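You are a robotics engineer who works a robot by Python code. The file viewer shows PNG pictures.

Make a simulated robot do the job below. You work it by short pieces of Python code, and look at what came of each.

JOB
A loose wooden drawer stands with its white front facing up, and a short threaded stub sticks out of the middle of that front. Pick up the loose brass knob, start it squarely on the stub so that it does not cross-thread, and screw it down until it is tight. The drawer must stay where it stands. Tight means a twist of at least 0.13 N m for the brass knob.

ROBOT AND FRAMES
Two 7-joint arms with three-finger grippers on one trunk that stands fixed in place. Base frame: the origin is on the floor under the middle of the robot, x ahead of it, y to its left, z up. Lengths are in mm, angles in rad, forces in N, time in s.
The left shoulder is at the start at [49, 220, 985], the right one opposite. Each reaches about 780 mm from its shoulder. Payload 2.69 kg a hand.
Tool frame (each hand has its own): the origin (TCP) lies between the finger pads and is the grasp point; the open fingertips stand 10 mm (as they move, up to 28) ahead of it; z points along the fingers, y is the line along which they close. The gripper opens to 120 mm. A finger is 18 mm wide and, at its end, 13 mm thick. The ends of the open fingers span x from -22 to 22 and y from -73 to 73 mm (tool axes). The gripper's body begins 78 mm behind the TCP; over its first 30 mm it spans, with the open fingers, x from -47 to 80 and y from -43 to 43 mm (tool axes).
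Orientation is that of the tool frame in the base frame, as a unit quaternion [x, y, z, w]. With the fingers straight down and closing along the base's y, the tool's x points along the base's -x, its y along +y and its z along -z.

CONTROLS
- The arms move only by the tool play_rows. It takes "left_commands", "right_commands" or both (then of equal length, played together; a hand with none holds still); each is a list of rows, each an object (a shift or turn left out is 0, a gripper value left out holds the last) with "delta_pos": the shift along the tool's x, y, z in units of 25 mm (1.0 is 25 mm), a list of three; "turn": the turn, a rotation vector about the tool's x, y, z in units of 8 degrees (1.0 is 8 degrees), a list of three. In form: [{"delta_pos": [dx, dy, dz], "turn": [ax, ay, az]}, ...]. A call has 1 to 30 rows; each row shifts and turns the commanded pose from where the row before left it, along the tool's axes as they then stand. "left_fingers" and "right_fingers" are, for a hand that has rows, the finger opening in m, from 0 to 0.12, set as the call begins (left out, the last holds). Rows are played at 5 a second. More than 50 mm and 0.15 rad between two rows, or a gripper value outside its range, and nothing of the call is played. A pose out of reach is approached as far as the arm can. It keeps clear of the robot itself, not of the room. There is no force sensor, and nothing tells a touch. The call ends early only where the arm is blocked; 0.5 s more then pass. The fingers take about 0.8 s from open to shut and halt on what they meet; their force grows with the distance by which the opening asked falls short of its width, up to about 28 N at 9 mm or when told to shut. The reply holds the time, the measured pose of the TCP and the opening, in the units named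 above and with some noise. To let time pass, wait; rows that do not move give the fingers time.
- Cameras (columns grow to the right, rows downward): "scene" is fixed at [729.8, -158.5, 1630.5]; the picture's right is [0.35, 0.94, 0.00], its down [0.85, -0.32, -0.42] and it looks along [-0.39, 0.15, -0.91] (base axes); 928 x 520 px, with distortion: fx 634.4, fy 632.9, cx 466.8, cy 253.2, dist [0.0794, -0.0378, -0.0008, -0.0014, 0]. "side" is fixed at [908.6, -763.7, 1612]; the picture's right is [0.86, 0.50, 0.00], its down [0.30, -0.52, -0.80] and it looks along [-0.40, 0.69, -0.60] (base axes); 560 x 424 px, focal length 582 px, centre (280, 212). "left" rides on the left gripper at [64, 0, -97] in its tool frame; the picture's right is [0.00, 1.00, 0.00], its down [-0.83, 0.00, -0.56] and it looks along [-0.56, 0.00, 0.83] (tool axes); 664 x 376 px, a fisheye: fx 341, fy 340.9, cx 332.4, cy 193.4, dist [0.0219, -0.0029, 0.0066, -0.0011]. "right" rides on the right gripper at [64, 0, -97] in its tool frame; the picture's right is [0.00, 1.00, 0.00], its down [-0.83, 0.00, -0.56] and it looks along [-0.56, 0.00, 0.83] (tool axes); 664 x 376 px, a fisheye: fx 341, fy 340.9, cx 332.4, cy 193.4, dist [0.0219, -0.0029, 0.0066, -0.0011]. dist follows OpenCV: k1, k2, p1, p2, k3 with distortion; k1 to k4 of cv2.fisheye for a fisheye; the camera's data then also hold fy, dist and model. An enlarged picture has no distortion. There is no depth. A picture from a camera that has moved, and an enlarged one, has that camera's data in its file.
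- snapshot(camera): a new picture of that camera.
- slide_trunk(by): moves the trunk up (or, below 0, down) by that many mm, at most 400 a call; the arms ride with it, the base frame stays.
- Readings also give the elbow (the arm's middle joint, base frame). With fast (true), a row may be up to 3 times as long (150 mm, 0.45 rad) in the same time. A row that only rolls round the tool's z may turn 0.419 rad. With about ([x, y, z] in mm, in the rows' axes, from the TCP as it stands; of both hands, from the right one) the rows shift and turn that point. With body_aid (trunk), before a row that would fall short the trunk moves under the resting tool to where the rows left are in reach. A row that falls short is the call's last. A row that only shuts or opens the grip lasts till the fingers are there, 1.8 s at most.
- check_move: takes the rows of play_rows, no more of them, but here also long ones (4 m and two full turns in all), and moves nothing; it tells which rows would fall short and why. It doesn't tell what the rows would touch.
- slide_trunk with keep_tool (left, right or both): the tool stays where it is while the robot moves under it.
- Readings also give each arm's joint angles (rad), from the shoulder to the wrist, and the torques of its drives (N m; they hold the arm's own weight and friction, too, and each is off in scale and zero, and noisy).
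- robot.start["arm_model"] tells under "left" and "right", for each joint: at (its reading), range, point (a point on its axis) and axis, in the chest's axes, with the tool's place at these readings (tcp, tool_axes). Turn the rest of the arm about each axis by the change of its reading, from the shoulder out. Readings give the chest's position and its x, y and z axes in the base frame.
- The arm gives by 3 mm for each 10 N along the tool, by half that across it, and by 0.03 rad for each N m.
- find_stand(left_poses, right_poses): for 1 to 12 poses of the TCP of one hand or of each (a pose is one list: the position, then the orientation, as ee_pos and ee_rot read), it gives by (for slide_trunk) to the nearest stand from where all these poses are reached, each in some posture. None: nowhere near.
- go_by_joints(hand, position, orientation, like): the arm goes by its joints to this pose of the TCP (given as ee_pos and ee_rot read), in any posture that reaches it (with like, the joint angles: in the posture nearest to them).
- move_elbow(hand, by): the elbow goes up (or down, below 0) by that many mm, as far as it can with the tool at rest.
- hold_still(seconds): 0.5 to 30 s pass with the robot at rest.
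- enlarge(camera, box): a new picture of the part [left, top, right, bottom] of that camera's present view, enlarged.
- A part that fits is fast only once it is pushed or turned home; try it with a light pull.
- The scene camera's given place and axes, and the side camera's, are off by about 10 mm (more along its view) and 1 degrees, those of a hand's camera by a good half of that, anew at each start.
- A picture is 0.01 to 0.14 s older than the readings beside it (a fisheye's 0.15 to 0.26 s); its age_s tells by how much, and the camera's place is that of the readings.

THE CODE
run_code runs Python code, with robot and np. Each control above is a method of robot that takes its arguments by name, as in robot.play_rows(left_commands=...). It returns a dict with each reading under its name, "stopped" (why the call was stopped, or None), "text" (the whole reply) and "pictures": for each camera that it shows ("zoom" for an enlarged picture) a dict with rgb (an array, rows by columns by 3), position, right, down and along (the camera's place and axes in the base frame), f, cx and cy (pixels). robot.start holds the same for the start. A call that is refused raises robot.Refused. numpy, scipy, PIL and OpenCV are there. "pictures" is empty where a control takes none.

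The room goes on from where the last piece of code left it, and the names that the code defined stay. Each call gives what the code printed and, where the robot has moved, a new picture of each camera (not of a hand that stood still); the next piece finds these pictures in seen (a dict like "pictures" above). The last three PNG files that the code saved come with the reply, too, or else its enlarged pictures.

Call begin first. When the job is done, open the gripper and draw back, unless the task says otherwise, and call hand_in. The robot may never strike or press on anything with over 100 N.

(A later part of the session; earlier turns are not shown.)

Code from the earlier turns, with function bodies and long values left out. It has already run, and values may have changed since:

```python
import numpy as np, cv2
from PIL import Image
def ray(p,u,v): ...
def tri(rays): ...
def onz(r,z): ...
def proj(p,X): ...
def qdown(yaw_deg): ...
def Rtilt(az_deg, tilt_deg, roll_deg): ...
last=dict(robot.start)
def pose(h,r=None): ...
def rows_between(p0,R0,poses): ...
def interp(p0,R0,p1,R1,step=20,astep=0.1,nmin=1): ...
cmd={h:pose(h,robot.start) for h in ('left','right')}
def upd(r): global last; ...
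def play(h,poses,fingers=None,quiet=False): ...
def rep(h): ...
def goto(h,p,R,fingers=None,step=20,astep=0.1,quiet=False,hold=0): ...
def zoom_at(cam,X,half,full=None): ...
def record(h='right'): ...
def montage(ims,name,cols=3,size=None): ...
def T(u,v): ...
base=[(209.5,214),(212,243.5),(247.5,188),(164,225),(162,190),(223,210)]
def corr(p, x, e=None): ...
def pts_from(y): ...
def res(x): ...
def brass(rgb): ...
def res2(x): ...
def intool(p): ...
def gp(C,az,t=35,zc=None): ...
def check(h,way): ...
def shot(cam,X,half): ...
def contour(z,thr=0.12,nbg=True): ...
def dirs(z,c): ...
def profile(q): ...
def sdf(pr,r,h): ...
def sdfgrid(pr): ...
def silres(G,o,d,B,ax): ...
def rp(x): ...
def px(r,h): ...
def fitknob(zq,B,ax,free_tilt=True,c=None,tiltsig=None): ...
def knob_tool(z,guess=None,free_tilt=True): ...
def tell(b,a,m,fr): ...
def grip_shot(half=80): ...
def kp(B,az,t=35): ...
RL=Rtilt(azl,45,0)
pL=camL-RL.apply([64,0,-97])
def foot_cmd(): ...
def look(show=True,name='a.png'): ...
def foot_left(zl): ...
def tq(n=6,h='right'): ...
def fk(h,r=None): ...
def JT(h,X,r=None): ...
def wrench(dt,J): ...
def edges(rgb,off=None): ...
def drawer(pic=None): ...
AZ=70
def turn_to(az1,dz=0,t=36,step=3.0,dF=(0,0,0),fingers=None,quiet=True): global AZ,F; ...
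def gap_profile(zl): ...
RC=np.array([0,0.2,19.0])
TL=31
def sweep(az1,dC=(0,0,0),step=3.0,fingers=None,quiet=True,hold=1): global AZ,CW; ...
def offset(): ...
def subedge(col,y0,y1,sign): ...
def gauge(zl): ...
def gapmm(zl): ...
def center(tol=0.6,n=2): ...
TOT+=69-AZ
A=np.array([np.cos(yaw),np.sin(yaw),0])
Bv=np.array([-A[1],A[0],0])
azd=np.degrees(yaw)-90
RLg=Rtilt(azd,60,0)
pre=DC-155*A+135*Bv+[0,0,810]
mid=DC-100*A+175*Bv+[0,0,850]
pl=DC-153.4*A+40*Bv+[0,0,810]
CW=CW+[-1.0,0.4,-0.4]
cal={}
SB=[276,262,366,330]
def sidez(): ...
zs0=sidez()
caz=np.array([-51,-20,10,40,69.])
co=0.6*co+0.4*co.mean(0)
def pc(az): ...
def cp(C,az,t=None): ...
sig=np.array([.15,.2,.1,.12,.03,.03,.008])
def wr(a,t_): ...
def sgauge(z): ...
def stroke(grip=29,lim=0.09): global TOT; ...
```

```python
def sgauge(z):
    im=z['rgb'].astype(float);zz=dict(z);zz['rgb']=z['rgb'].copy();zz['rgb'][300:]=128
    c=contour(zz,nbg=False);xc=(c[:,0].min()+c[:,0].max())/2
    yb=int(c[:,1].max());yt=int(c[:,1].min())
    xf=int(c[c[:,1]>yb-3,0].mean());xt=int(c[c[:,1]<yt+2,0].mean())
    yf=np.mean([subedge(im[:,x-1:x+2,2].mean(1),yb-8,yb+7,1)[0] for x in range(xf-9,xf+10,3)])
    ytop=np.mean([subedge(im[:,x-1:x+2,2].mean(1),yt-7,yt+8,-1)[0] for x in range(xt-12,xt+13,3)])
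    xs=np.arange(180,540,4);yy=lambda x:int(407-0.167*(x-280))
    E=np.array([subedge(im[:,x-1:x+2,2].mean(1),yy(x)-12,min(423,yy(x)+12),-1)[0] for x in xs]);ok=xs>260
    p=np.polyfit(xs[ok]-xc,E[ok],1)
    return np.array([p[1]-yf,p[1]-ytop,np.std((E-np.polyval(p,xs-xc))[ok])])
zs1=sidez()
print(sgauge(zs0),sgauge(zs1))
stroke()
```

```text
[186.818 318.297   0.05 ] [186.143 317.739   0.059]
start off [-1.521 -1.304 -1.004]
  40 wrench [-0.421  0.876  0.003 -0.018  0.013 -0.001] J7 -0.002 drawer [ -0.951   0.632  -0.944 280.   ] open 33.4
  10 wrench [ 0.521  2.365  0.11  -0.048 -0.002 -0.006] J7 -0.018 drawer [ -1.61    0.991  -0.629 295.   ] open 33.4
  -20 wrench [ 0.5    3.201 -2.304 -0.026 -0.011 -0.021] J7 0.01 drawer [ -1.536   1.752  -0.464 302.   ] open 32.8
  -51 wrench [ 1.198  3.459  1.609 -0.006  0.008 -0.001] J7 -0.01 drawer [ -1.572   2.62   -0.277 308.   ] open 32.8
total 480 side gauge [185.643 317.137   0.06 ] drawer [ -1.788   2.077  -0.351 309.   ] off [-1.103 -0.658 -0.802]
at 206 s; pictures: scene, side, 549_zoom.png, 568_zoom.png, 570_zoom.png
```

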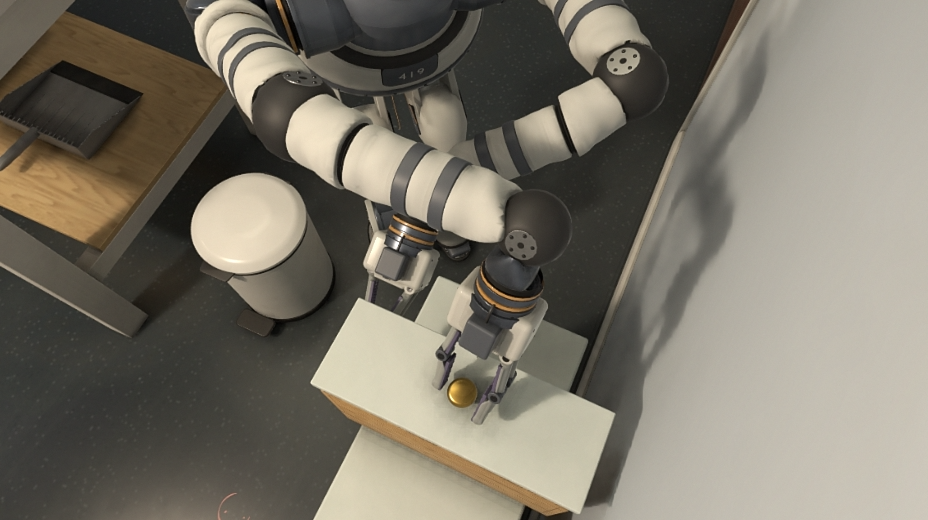

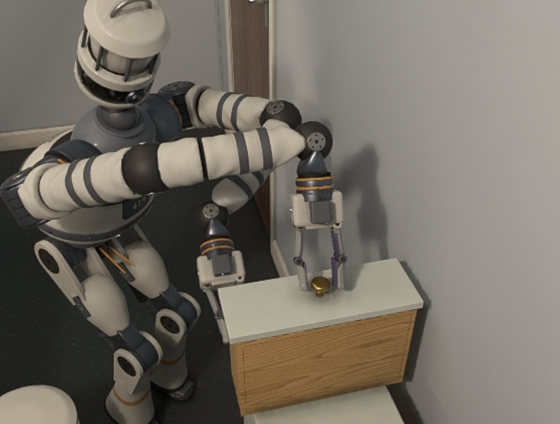

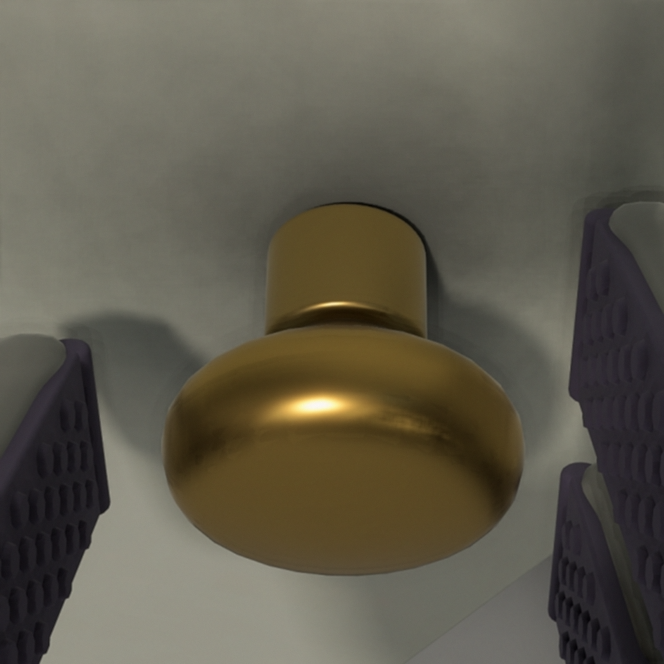

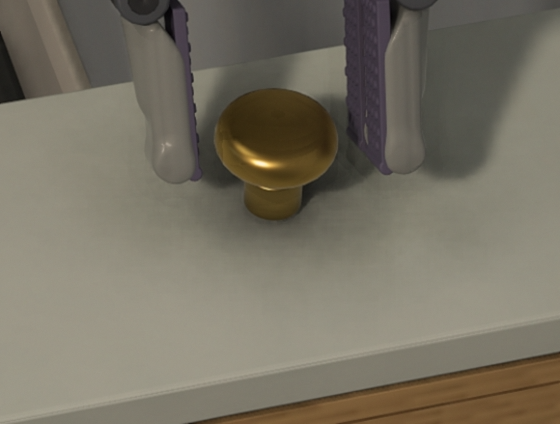

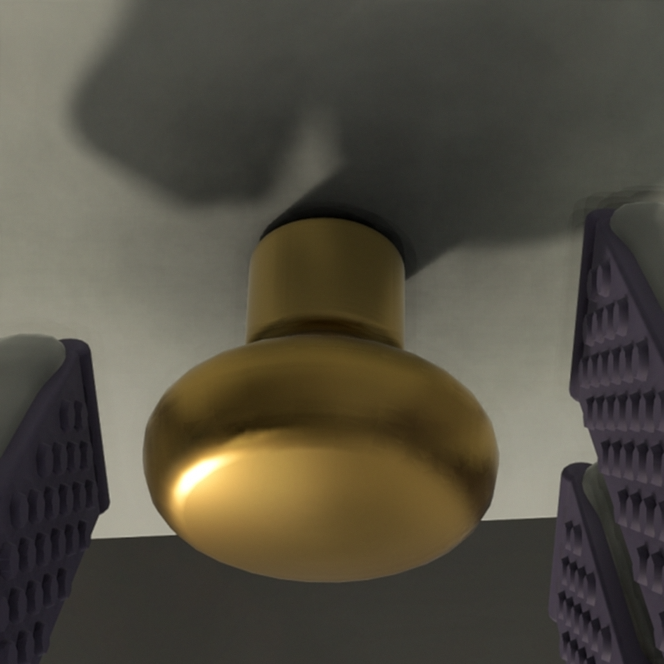

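```python
RC0=np.array([0,0.2,19.0])
def regrip(grip,az0=69):
    global RC
    RC=RC0.copy()
    sweep(az0+4,step=6);sweep(az0)
    o0=offset()
    sweep(AZ,fingers=grip,hold=3)
    o=offset();print('start off',o0,'gripped',o)
    RC=RC0+cmd['right'][1].inv().apply(np.clip(o,-2.5,2.5))
def stroke(grip=29,lim=0.09,stops=(40,10,-20,-51)):
    global TOT
    regrip(grip)
    hit=False
    for a in stops:
        a0=AZ;r=sweep(a,dC=[0,0,-0.7*(a0-a)/360],step=3);t_=tq(2);w=wr(a,t_);d=drawer();TOT+=a0-a
        print(' ',a,'wrench',w,'J7',round(t_[6]-cal[a][1][6],3),'drawer',d,'open',last['right_opening'])
        if r['stopped'] or np.hypot(*d[:2])>4 or abs(d[2])>2 or abs(w[5])>lim: hit=True;break
    if not hit:
        sweep(AZ,fingers=46,hold=3);z=sidez()
        print('total',TOT,'side gauge',sgauge(z),'drawer',drawer())
    return hit
CW=CW+[0.2,-0.4,0]
if not stroke(): stroke()
montage([sidez()['rgb']],'a.png')
```

```text
start off [-2.745 -0.858 -1.367] gripped [-0.566 -1.538 -0.428]
  40 wrench [ 0.656  2.52   2.255  0.016  0.031 -0.058] J7 0.063 drawer [ -0.861   1.615  -0.609 281.   ] open 32.7
  10 wrench [ 2.527  2.669  2.923 -0.026  0.012 -0.025] J7 0.012 drawer [ -0.913   1.737  -0.586 294.   ] open 32.7
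  -20 wrench [ 3.983  2.405  2.668 -0.008  0.008 -0.026] J7 0.02 drawer [ -0.459   1.505  -0.681 301.   ] open 32.7
  -51 wrench [ 3.124  2.8    4.873  0.01   0.014 -0.056] J7 0.05 drawer [ -0.47    2.112  -0.617 309.   ] open 33.1
total 600 side gauge [185.138 316.51    0.058] drawer [ -1.226   1.484  -0.678 305.   ]
start off [-1.833 -2.57  -1.364] gripped [-0.917 -3.288 -2.247]
  40 wrench [ 2.333  2.137  2.068  0.012  0.021 -0.068] J7 0.063 drawer [ -0.17    1.356  -0.853 278.   ] open 33.2
  10 wrench [ 0.575  2.65   2.762  0.01   0.025 -0.007] J7 0.017 drawer [ -0.796   1.374  -0.842 291.   ] open 33.2
  -20 wrench [2.436 2.353 5.348 0.001 0.023 0.004] J7 -0.005 drawer [ -0.325   1.637  -0.727 299.   ] open 33.2
  -51 wrench [ 1.597  3.712  5.212 -0.002  0.012 -0.096] J7 0.085 drawer [ -0.748   2.567  -0.56  311.   ] open 33.2
at 248 s; pictures: scene, right, side, a.png
```

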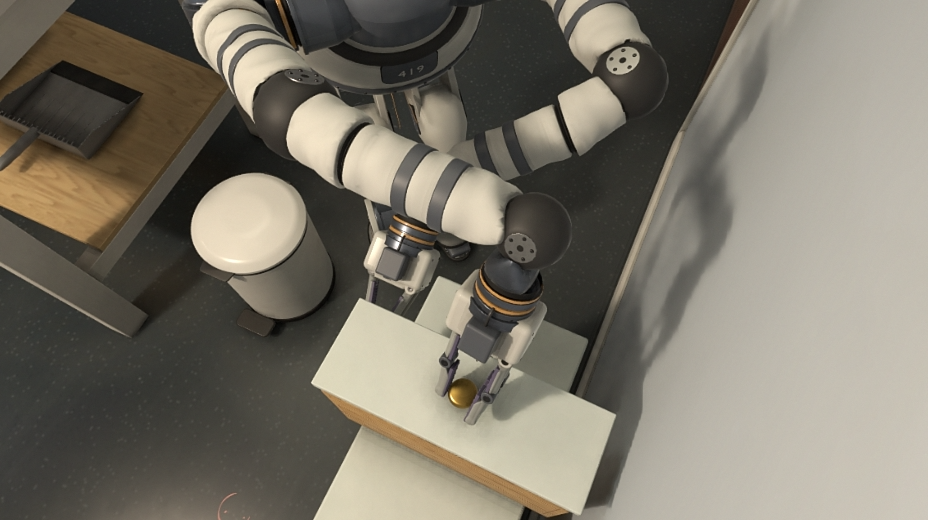

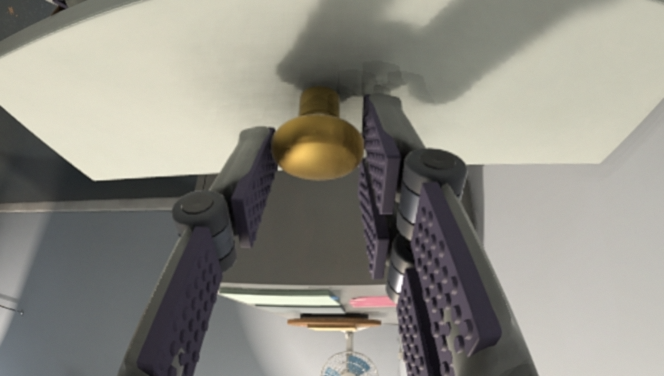

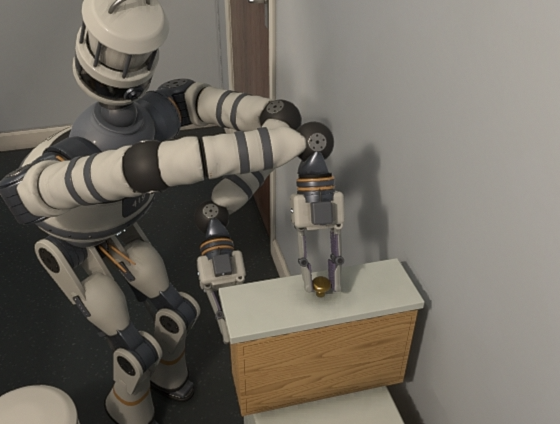

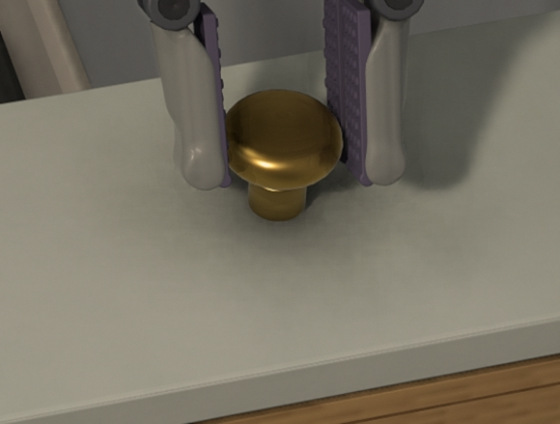

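```python
print(pose('right')[0]-cmd['right'][0],np.degrees((pose('right')[1]*cmd['right'][1].inv()).as_rotvec()),last['chest position'],last['trunk travel left (down, up)'])
sweep(AZ,fingers=46,hold=3);z=sidez()
print('total',TOT,'side gauge',sgauge(z),'drawer',drawer())
def dry():
    global RC,cal,co
    RC=RC0.copy()
    sweep(73,step=6);res_=[]
    for a in (69,40,10,-20,-51):
        r=sweep(a,step=3);o=offset();t_=tq(3);cal[a]=(o,t_);res_.append(o)
        print(a,o,t_,pose('right')[0]-cmd['right'][0],np.degrees((pose('right')[1]*cmd['right'][1].inv()).as_rotvec()))
    return np.array(res_)[::-1]
CW=CW+[-0.8,-1.2,-1.0]
oo=dry();print(oo.mean(0))
montage([z['rgb']],'a.png')
```

```text
[0.716 3.949 1.54 ] [-0.14   0.311 -0.361] [31.1, 0.1, 989.6] [-352.0, 86.0]
total 720 side gauge [184.595 315.911   0.067] drawer [ -1.066   1.802  -0.617 309.   ]
69 [-0.709 -0.529 -1.467] [17.953 -0.62   6.627  0.147  0.77   0.697  0.073] [0.01  4.311 3.163] [ 0.235  0.128 -0.343]
40 [-0.863 -0.619 -0.738] [16.663 -0.873  7.693 -1.003  0.25   0.863  0.063] [-0.663  4.004  3.834] [ 0.24   0.033 -0.627]
10 [-1.    -1.128 -0.562] [16.227  0.003  7.317 -1.843 -0.193  0.663  0.08 ] [-0.465  5.194  3.501] [ 0.137 -0.184 -0.562]
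-20 [-1.804  0.471 -1.485] [16.62   1.52   6.03  -2.313 -0.417  0.34   0.06 ] [0.986 5.688 4.549] [ 0.227  0.205 -0.507]
-51 [-1.957 -0.512 -1.906] [17.497  2.557  3.75  -2.56  -0.457  0.12   0.077] [0.623 7.605 3.687] [ 0.034 -0.051 -0.625]
[-1.267 -0.464 -1.232]
at 272 s; pictures: scene, right, side, a.png
```

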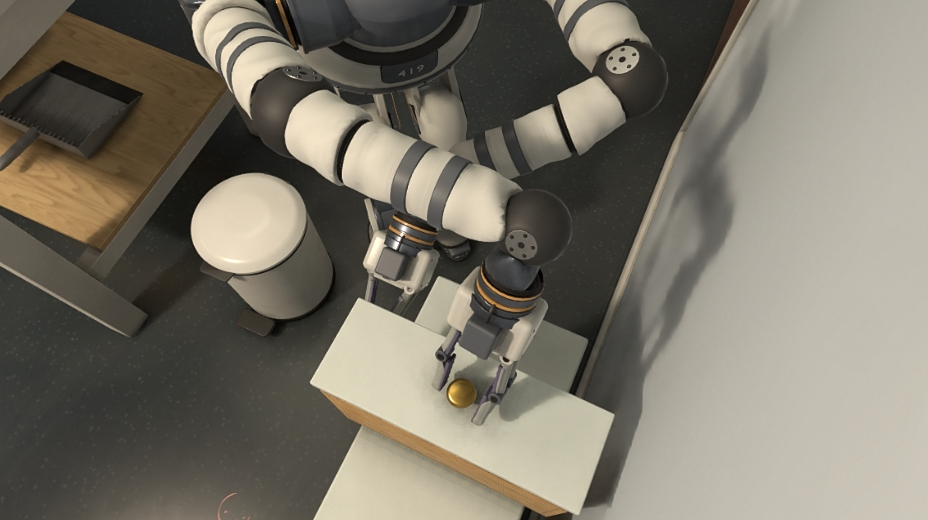

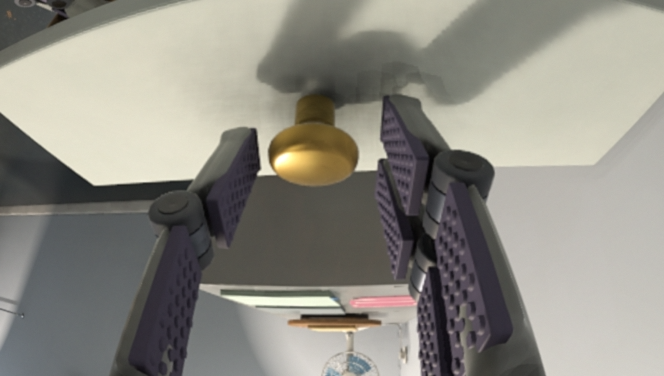

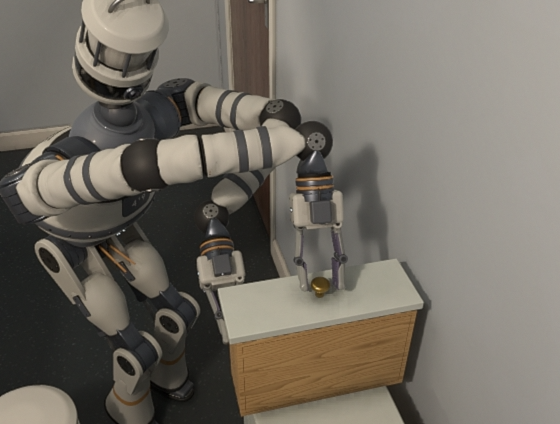

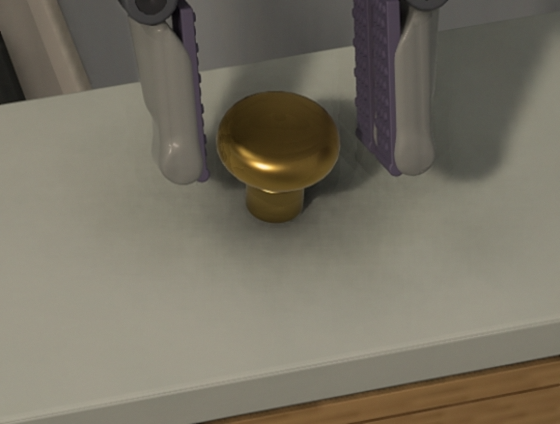

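```python
CW=CW+oo.mean(0)
def regrip(grip,az0=69,direct=False):
    global RC,CW
    RC=RC0.copy()
    sweep(az0+3,step=3);sweep(az0)
    o0=offset()
    if np.abs(o0).max()>1.0:
        sweep(az0+3,dC=0.6*np.clip(o0,-3,3));sweep(az0)
        o1=offset()
    else: o1=o0
    sweep(AZ,fingers=grip,hold=3)
    o=offset();print('start off',o0,o1,'gripped',o,'cmd err',pose('right')[0]-cmd['right'][0])
    RC=RC0+cmd['right'][1].inv().apply(0.6*np.clip(o,-2.5,2.5))
h=stroke()
if not h: h=stroke()
print(h,TOT,AZ)
montage([sidez()['rgb']],'a.png')
```

```text
start off [-0.499 -0.958 -0.673] [-0.499 -0.958 -0.673] gripped [-0.406 -1.287 -0.293] cmd err [1.677 6.475 3.695]
  40 wrench [-0.934 -2.5   -0.529  0.066  0.012 -0.025] J7 0.047 drawer [ -1.385   1.045  -0.71  285.   ] open 32.7
  10 wrench [ 1.128  0.119  3.197  0.004  0.004 -0.093] J7 0.075 drawer [ -1.034   1.219  -0.633 293.   ] open 32.7
True 779 10
at 291 s; pictures: scene, right, side, a.png
```

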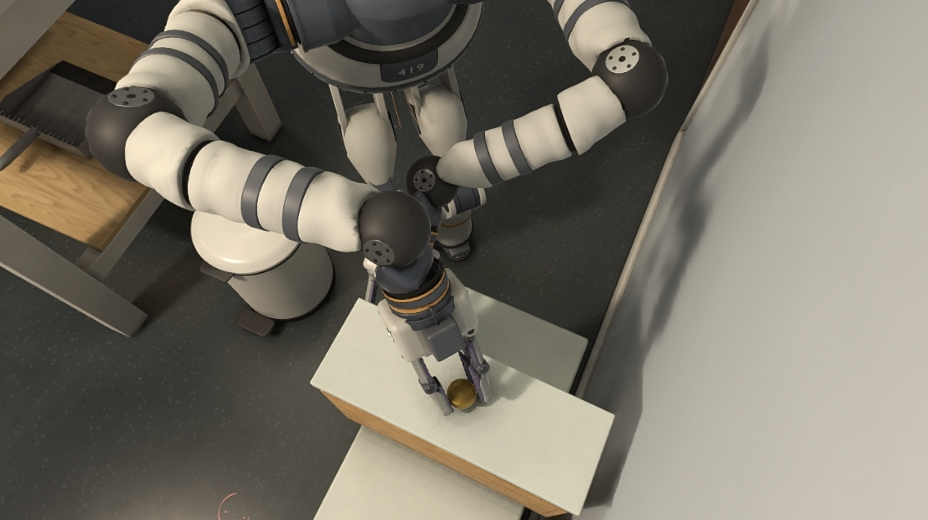

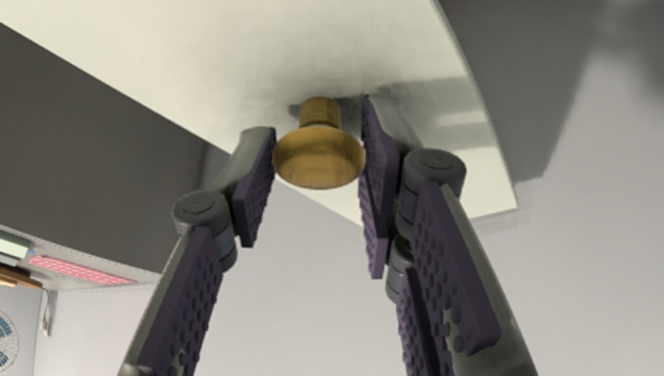

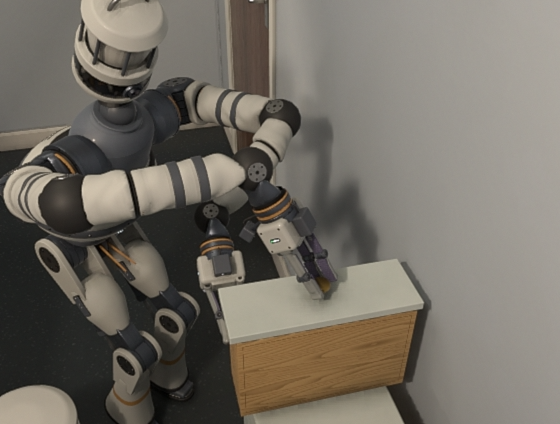

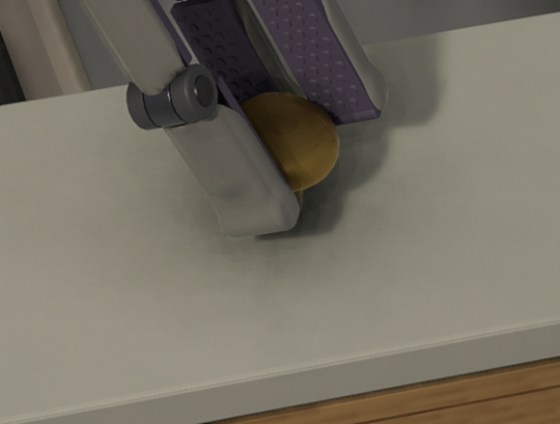

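```python
def cont(stops,lim=0.16,release=True):
    global TOT
    for a in stops:
        a0=AZ;r=sweep(a,dC=[0,0,-0.7*(a0-a)/360],step=3);t_=tq(2);w=wr(a,t_);d=drawer();TOT+=a0-a
        print(' ',a,'wrench',w,'J7',round(t_[6]-base(a)[6],3),'drawer',d,'open',last['right_opening'])
        if r['stopped'] or np.hypot(*d[:2])>4 or abs(d[2])>2 or abs(w[5])>lim: return True
    if release:
        sweep(AZ,fingers=46,hold=3);z=sidez()
        print('total',TOT,'side gauge',sgauge(z),'drawer',drawer(),'off',offset())
    return False
from scipy.interpolate import CubicSpline
def base(a):
    T_=np.array([cal[int(k)][1] for k in caz]);b=CubicSpline(caz,T_)(a);b[6]=0.068;return b
def wr(a,t_):
    J=JT('right',fk('right')[0]+fk('right')[1]@RC);dt=t_-base(a)
    A_=np.r_[J/sig[:,None],np.diag([1/5,1/5,1/5,1/.05,1/.05,1/.5])];return np.linalg.lstsq(A_,np.r_[dt/sig,np.zeros(6)],rcond=None)[0]
CW=CW+[0,0,-0.5]
h=cont((-20,-51))
if not h:
    regrip(29);h=cont((40,10,-20,-51))
print(h,TOT,AZ)
montage([sidez()['rgb']],'a.png')
```

```text
-20 wrench [ 1.08  -0.113  0.556 -0.009  0.016 -0.104] J7 0.082 drawer [ -1.097   0.655  -0.904 302.   ] open 32.7
  -51 wrench [ 0.714  0.023  3.107  0.01   0.025 -0.051] J7 0.037 drawer [ -0.673  -0.083  -1.198 308.   ] open 32.7
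total 840 side gauge [184.295 316.05    0.053] drawer [ -0.721  -0.04   -1.192 306.   ] off [-0.419  0.472 -0.734]
start off [-0.91  -0.271 -0.95 ] [-0.91  -0.271 -0.95 ] gripped [-0.217 -0.579 -1.1  ] cmd err [1.377 3.175 5.028]
  40 wrench [-2.442  0.522  0.483  0.011 -0.    -0.09 ] J7 0.082 drawer [ -0.985   0.681  -0.927 279.   ] open 33.0
  10 wrench [ 2.526 -0.411  0.356  0.023  0.015 -0.098] J7 0.097 drawer [ -0.569   0.23   -1.035 291.   ] open 32.7
  -20 wrench [-2.416  0.454  0.17  -0.024  0.012 -0.119] J7 0.087 drawer [ -0.483  -0.306  -1.303 301.   ] open 32.7
  -51 wrench [ 0.231 -0.583  0.03   0.013  0.016 -0.116] J7 0.097 drawer [ -0.093  -0.665  -1.531 305.   ] open 32.7
total 960 side gauge [184.316 316.08    0.056] drawer [ -0.159  -0.753  -1.502 306.   ] off [ 0.328  0.757 -0.797]
False 960 -51
at 327 s; pictures: scene, right, side, a.png
```

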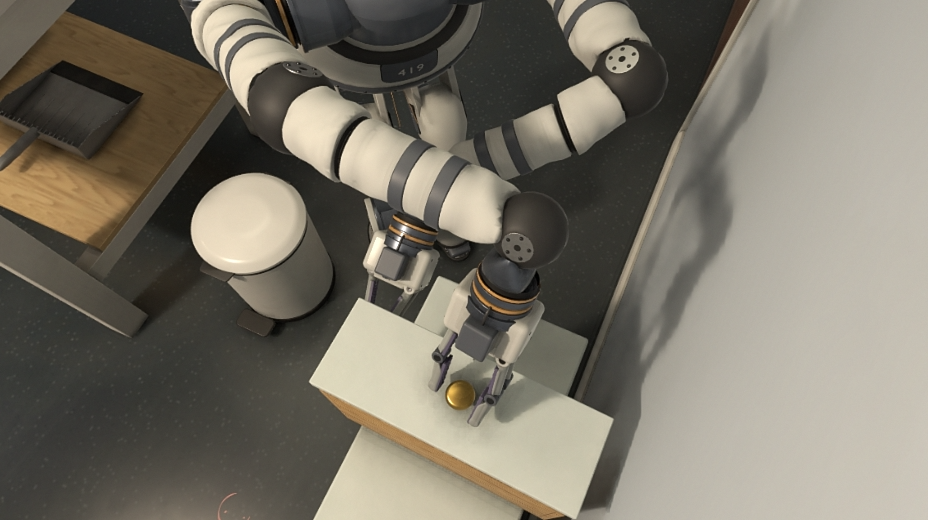

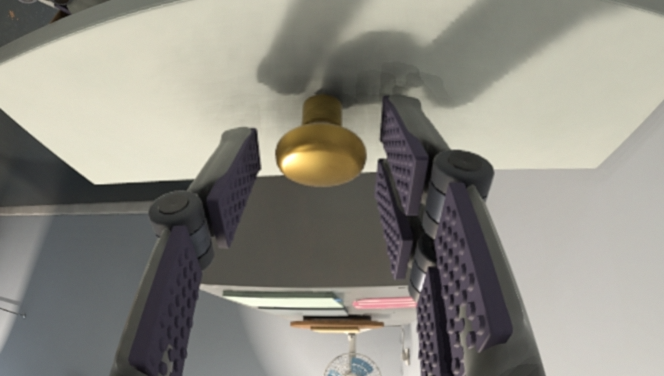

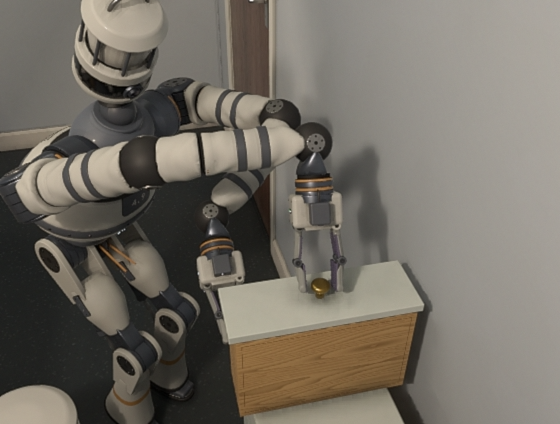

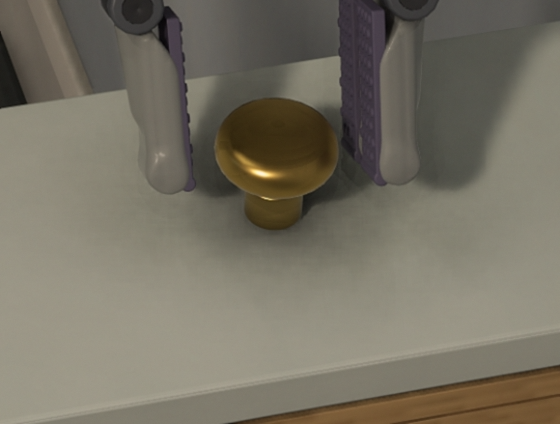

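```python
r=goto('left',pl,RLg,hold=3,fingers=34);print(drawer())
r=goto('left',pre,RLg,step=8)
r=goto('left',mid,Rtilt(-35,54,0),step=15,astep=0.06)
r=goto('left',pL+[0,0,-14],RL,step=15,astep=0.06,hold=2)
r=goto('left',pL+[0,0,-14],RL,hold=3,fingers=100)
print(drawer())
zl,zr=look()
Image.fromarray(cv2.resize(zl['rgb'][::-1,::-1][340:480,200:420].copy(),None,fx=5,fy=5,interpolation=cv2.INTER_CUBIC)).save('b.png')
```

```text
left t 328.2 pos [ 463.9 -184.8  809.7] err [-0.232 -0.131 -0.3  ] rot err(deg,base) [-0.067 -0.233 -0.014] open 33.9
[ -0.161  -0.756  -1.502 303.   ]
left t 331.1 pos [ 396.4 -117.5  809.2] err [-0.792 -0.26  -0.8  ] rot err(deg,base) [-0.067 -0.233 -0.014] open 33.9
left t 332.8 pos [407.5 -49.6 850. ] err [-1.672  0.696  0.   ] rot err(deg,base) [-0.329 -0.047 -0.284] open 33.9
left t 334.6 pos [407.1 -37.4 888.6] err [-1.543  0.729  0.935] rot err(deg,base) [-0.181  0.025 -0.018] open 33.9
left t 336.8 pos [407.  -37.4 888.4] err [-1.643  0.729  0.735] rot err(deg,base) [-0.181  0.025 -0.018] open 100.0
[ -0.161  -0.762  -1.5   311.   ]
at 337 s; pictures: scene, left, side, a.png, b.png
```

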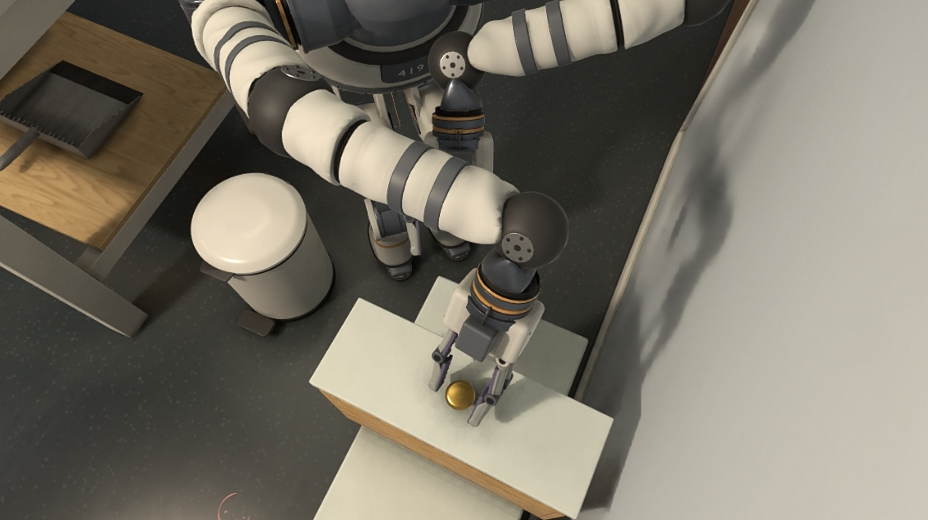

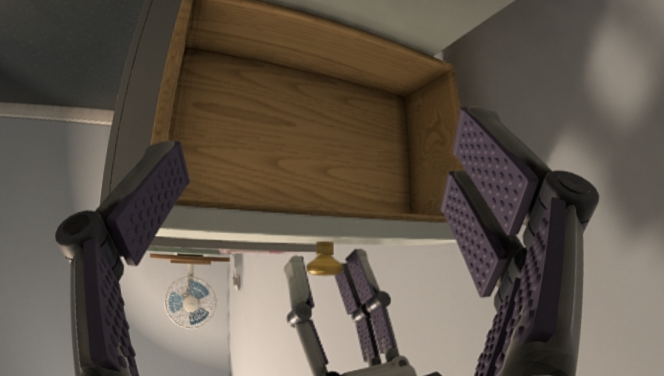

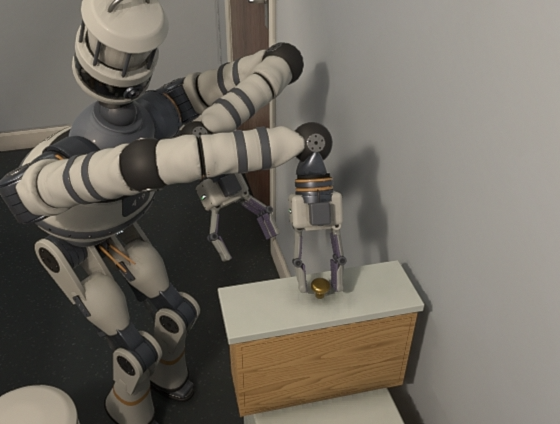

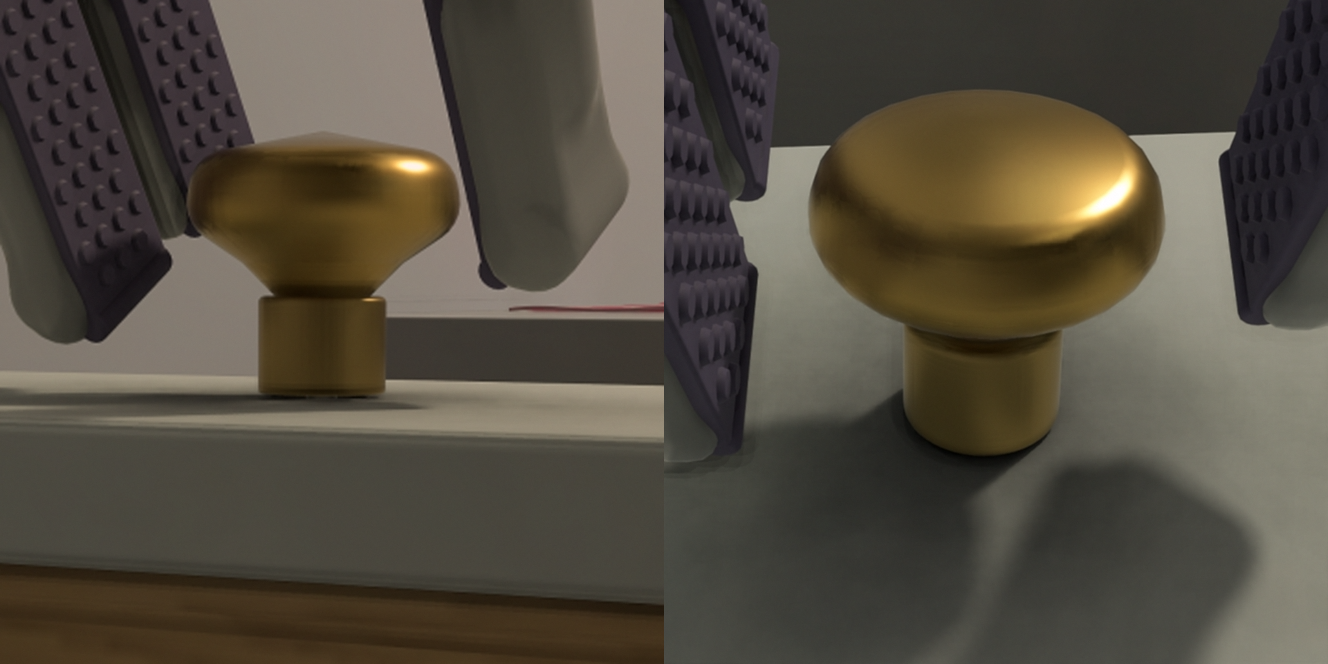

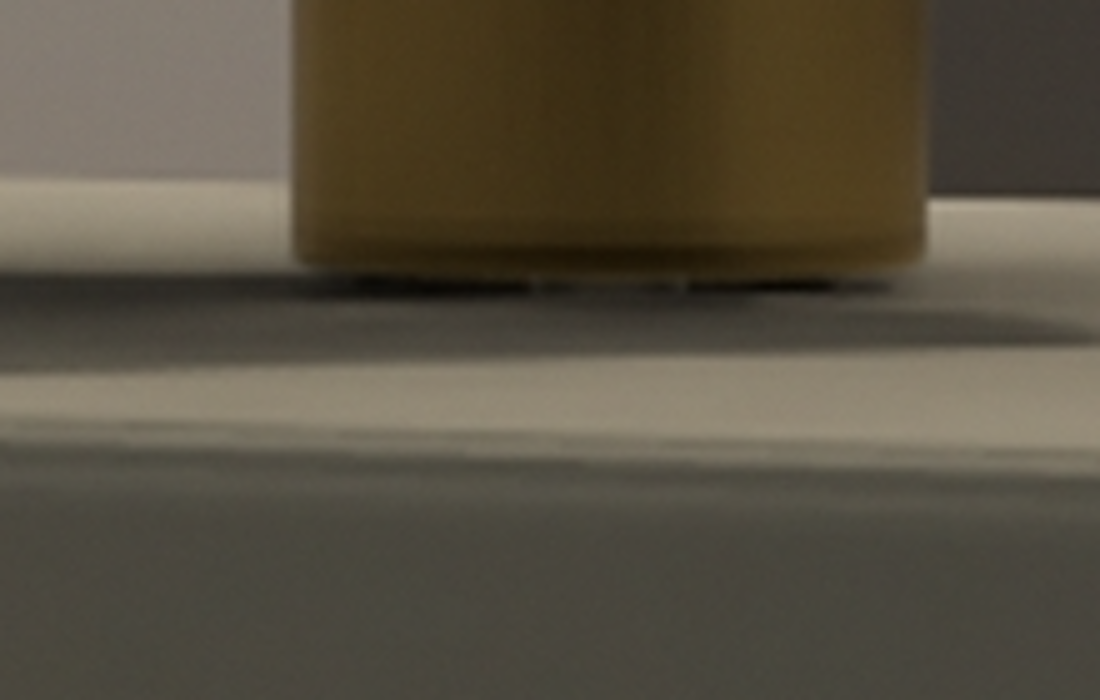

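```python
r=goto('left',mid,Rtilt(-35,54,0),step=15,astep=0.06,fingers=40)
r=goto('left',pre,RLg,step=15,astep=0.06)
RLg=Rtilt(azd-0.3,60,0)
r=goto('left',pl+28*Bv,RLg,step=8)
r=goto('left',pl,RLg,step=5,hold=2,fingers=30)
r=goto('left',pl,RLg,hold=2,fingers=20)
print(drawer())
LZ3=robot.enlarge(camera='left',box=[230,70,410,250])['pictures']['zoom']
```

```text
left t 338.5 pos [407.9 -50.1 850.9] err [-1.272  0.196  0.9  ] rot err(deg,base) [ 0.091 -0.073 -0.102] open 39.2
left t 340.1 pos [ 396.7 -118.4  810.1] err [-0.492 -1.16   0.1  ] rot err(deg,base) [-0.264 -0.15   0.116] open 39.2
left t 342.4 pos [ 444.1 -164.4  812.2] err [-0.643  0.068  2.2  ] rot err(deg,base) [-0.219 -0.122 -0.116] open 39.2
left t 344.1 pos [ 462.5 -183.7  810.1] err [-1.632  0.969  0.1  ] rot err(deg,base) [-0.18  -0.031 -0.139] open 30.5
left t 345.3 pos [ 462.4 -183.7  810.1] err [-1.732  0.969  0.1  ] rot err(deg,base) [-0.18  -0.031 -0.139] open 20.4
[ -0.157  -0.748  -1.501 305.   ]
at 345 s; pictures: scene, left, side, 721_zoom.png
```

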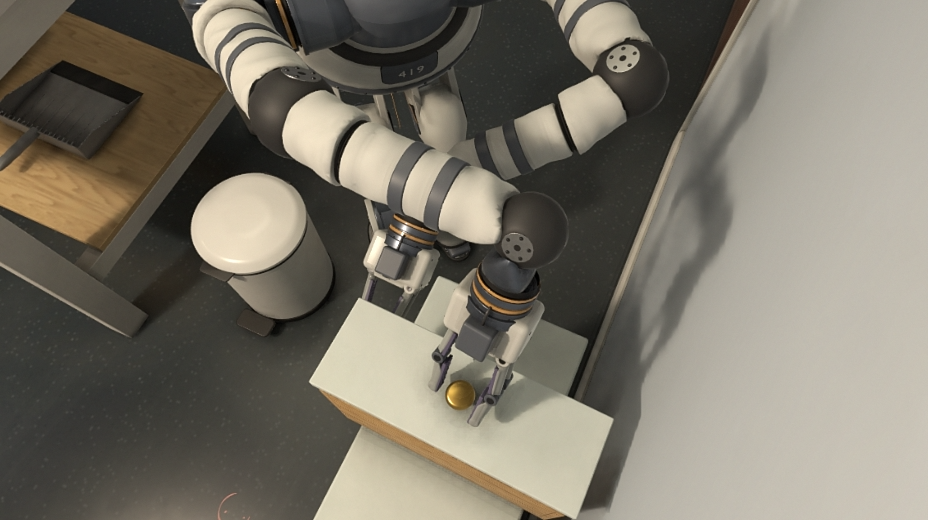

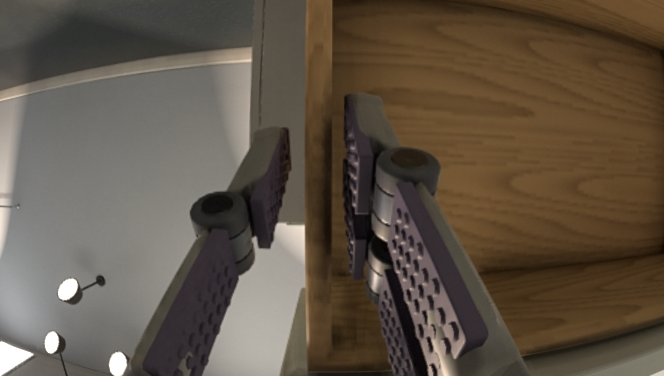

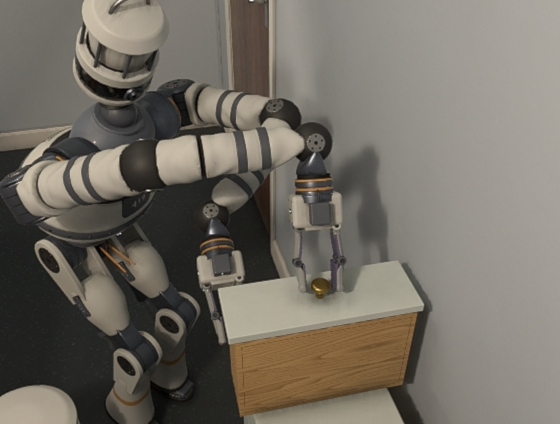

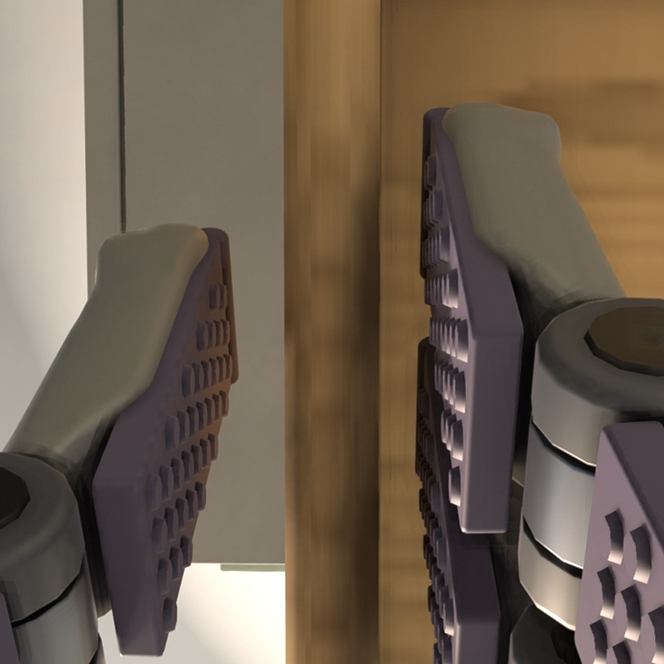

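```python
pl2=pl+1.3*A-3*Bv
r=goto('left',pl2,RLg,step=1.5,hold=2,fingers=13)
r=goto('left',pl2,RLg,hold=3,fingers=6);print(drawer())
r=goto('left',pl2,RLg,hold=3,fingers=0);print(drawer())
print('side',sgauge(sidez()))
CW=CW+[0,0,-0.5]
regrip(29)
sweep(AZ,fingers=22,hold=3)
print(tq(2)-base(AZ),last['right_opening'])
h=cont((64,59,49,40),lim=0.3,release=False)
print(h,AZ)
montage([sidez()['rgb']],'a.png')
```

```text
left t 346.4 pos [ 465.  -183.7  808.9] err [-2.147  2.233 -1.1  ] rot err(deg,base) [-0.18  -0.031 -0.139] open 12.2
left t 347.8 pos [ 466.  -183.8  808.9] err [-1.147  2.133 -1.1  ] rot err(deg,base) [-0.242 -0.067 -0.322] open 9.3
[  0.146  -0.406  -1.562 306.   ]
left t 349.2 pos [ 466.  -183.8  808.9] err [-1.147  2.133 -1.1  ] rot err(deg,base) [-0.242 -0.067 -0.322] open 9.3
[  0.151  -0.409  -1.562 307.   ]
side [184.283 315.958   0.056]
start off [ 0.556 -0.413 -0.681] [ 0.556 -0.413 -0.681] gripped [ 0.163 -0.031 -0.853] cmd err [2.177 2.775 5.162]
[ 0.072 -0.115 -0.012 -0.102  0.085 -0.032  0.047] 32.9
  64 wrench [-2.356  0.253  0.215  0.013 -0.01  -0.191] J7 0.162 drawer [ -0.036  -0.194  -1.542 248.   ] open 32.9
  59 wrench [-2.495  0.466  2.458 -0.014 -0.009 -0.227] J7 0.187 drawer [ -0.278   0.018  -1.524 266.   ] open 32.9
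  49 wrench [-2.658  1.166  2.688  0.016  0.012 -0.423] J7 0.372 drawer [ -0.115  -0.967  -1.945 263.   ] open 32.1
True 49
at 369 s; pictures: scene, right, left, side, a.png
```

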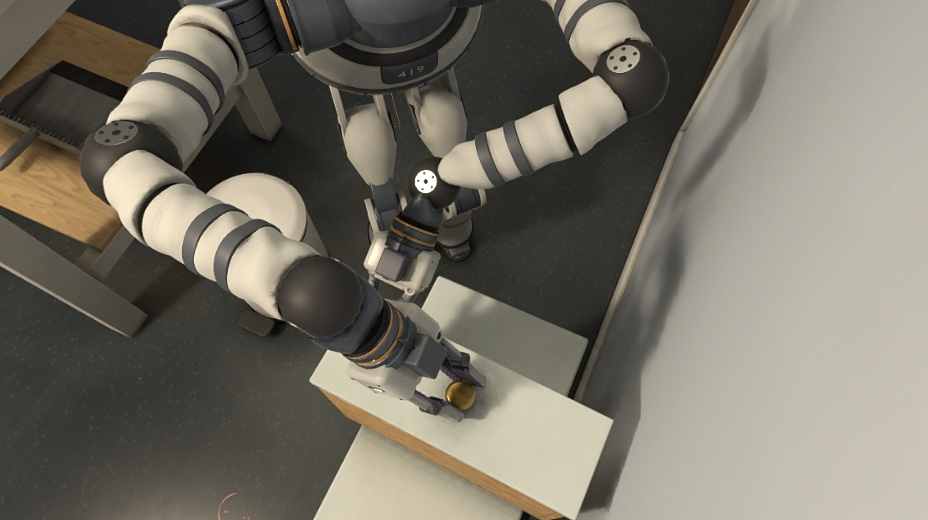

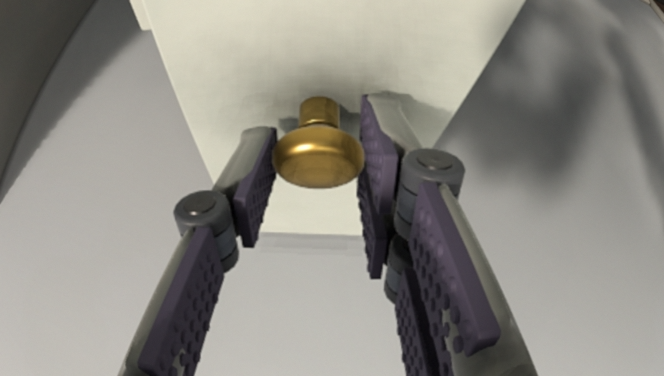

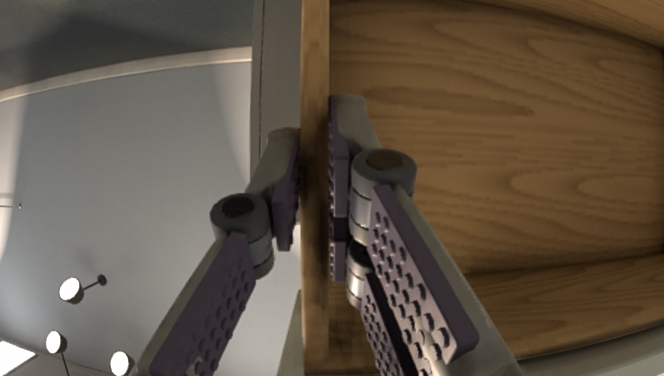

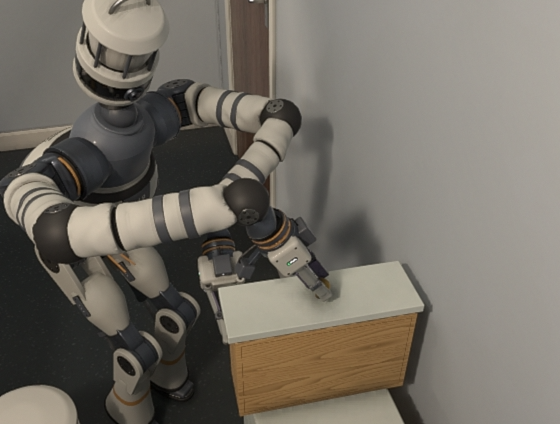

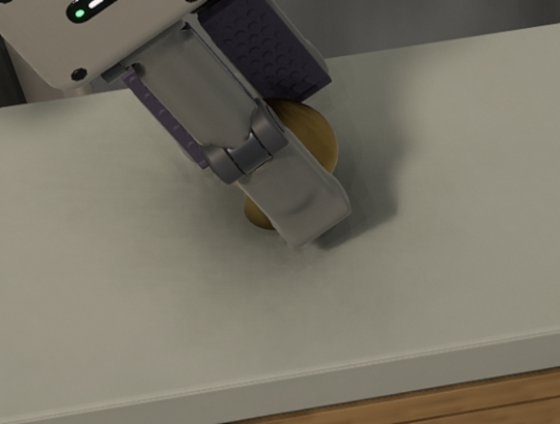

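```python
t_=tq(6);print('held',wr(AZ,t_),t_[6],last['left_joint torques'])
sweep(AZ+1,hold=1);t_=tq(2);print('eased',wr(AZ,t_),drawer())
sweep(AZ,fingers=46,hold=3);t_=tq(4);print('open',wr(AZ,t_),t_[6],drawer())
zr=robot.enlarge(camera='right',box=[240,50,400,210])['pictures']['zoom'];tell(*knob_tool(zr,RC,True))
KB=[440,374,484,418]
k0=robot.enlarge(camera='scene',box=KB)['pictures']['zoom']
```

```text
held [-2.494  1.168  2.453  0.012  0.012 -0.401] 0.42 [13.29, 2.2, 8.01, -2.48, -0.99, -0.34, 0.02]
eased [-0.681 -0.59   6.385 -0.017  0.014  0.044] [  0.457  -0.621  -1.605 274.   ]
open [ 0.021 -0.175  0.011  0.03   0.015 -0.002] 0.08499999999999999 [  0.644  -0.796  -1.727 252.   ]
rim centre(tool) [ 0.233 -0.966 23.621] base(tool) [12.143 -1.131 43.762] off from grip pt (base axes) [ 2.473  1.444 -4.938] axis(base) [-0.01  -0.001  1.   ] tilt 0.57 fit 0.064 0.91
at 377 s; pictures: scene, right, side, 768_zoom.png, 769_zoom.png
```

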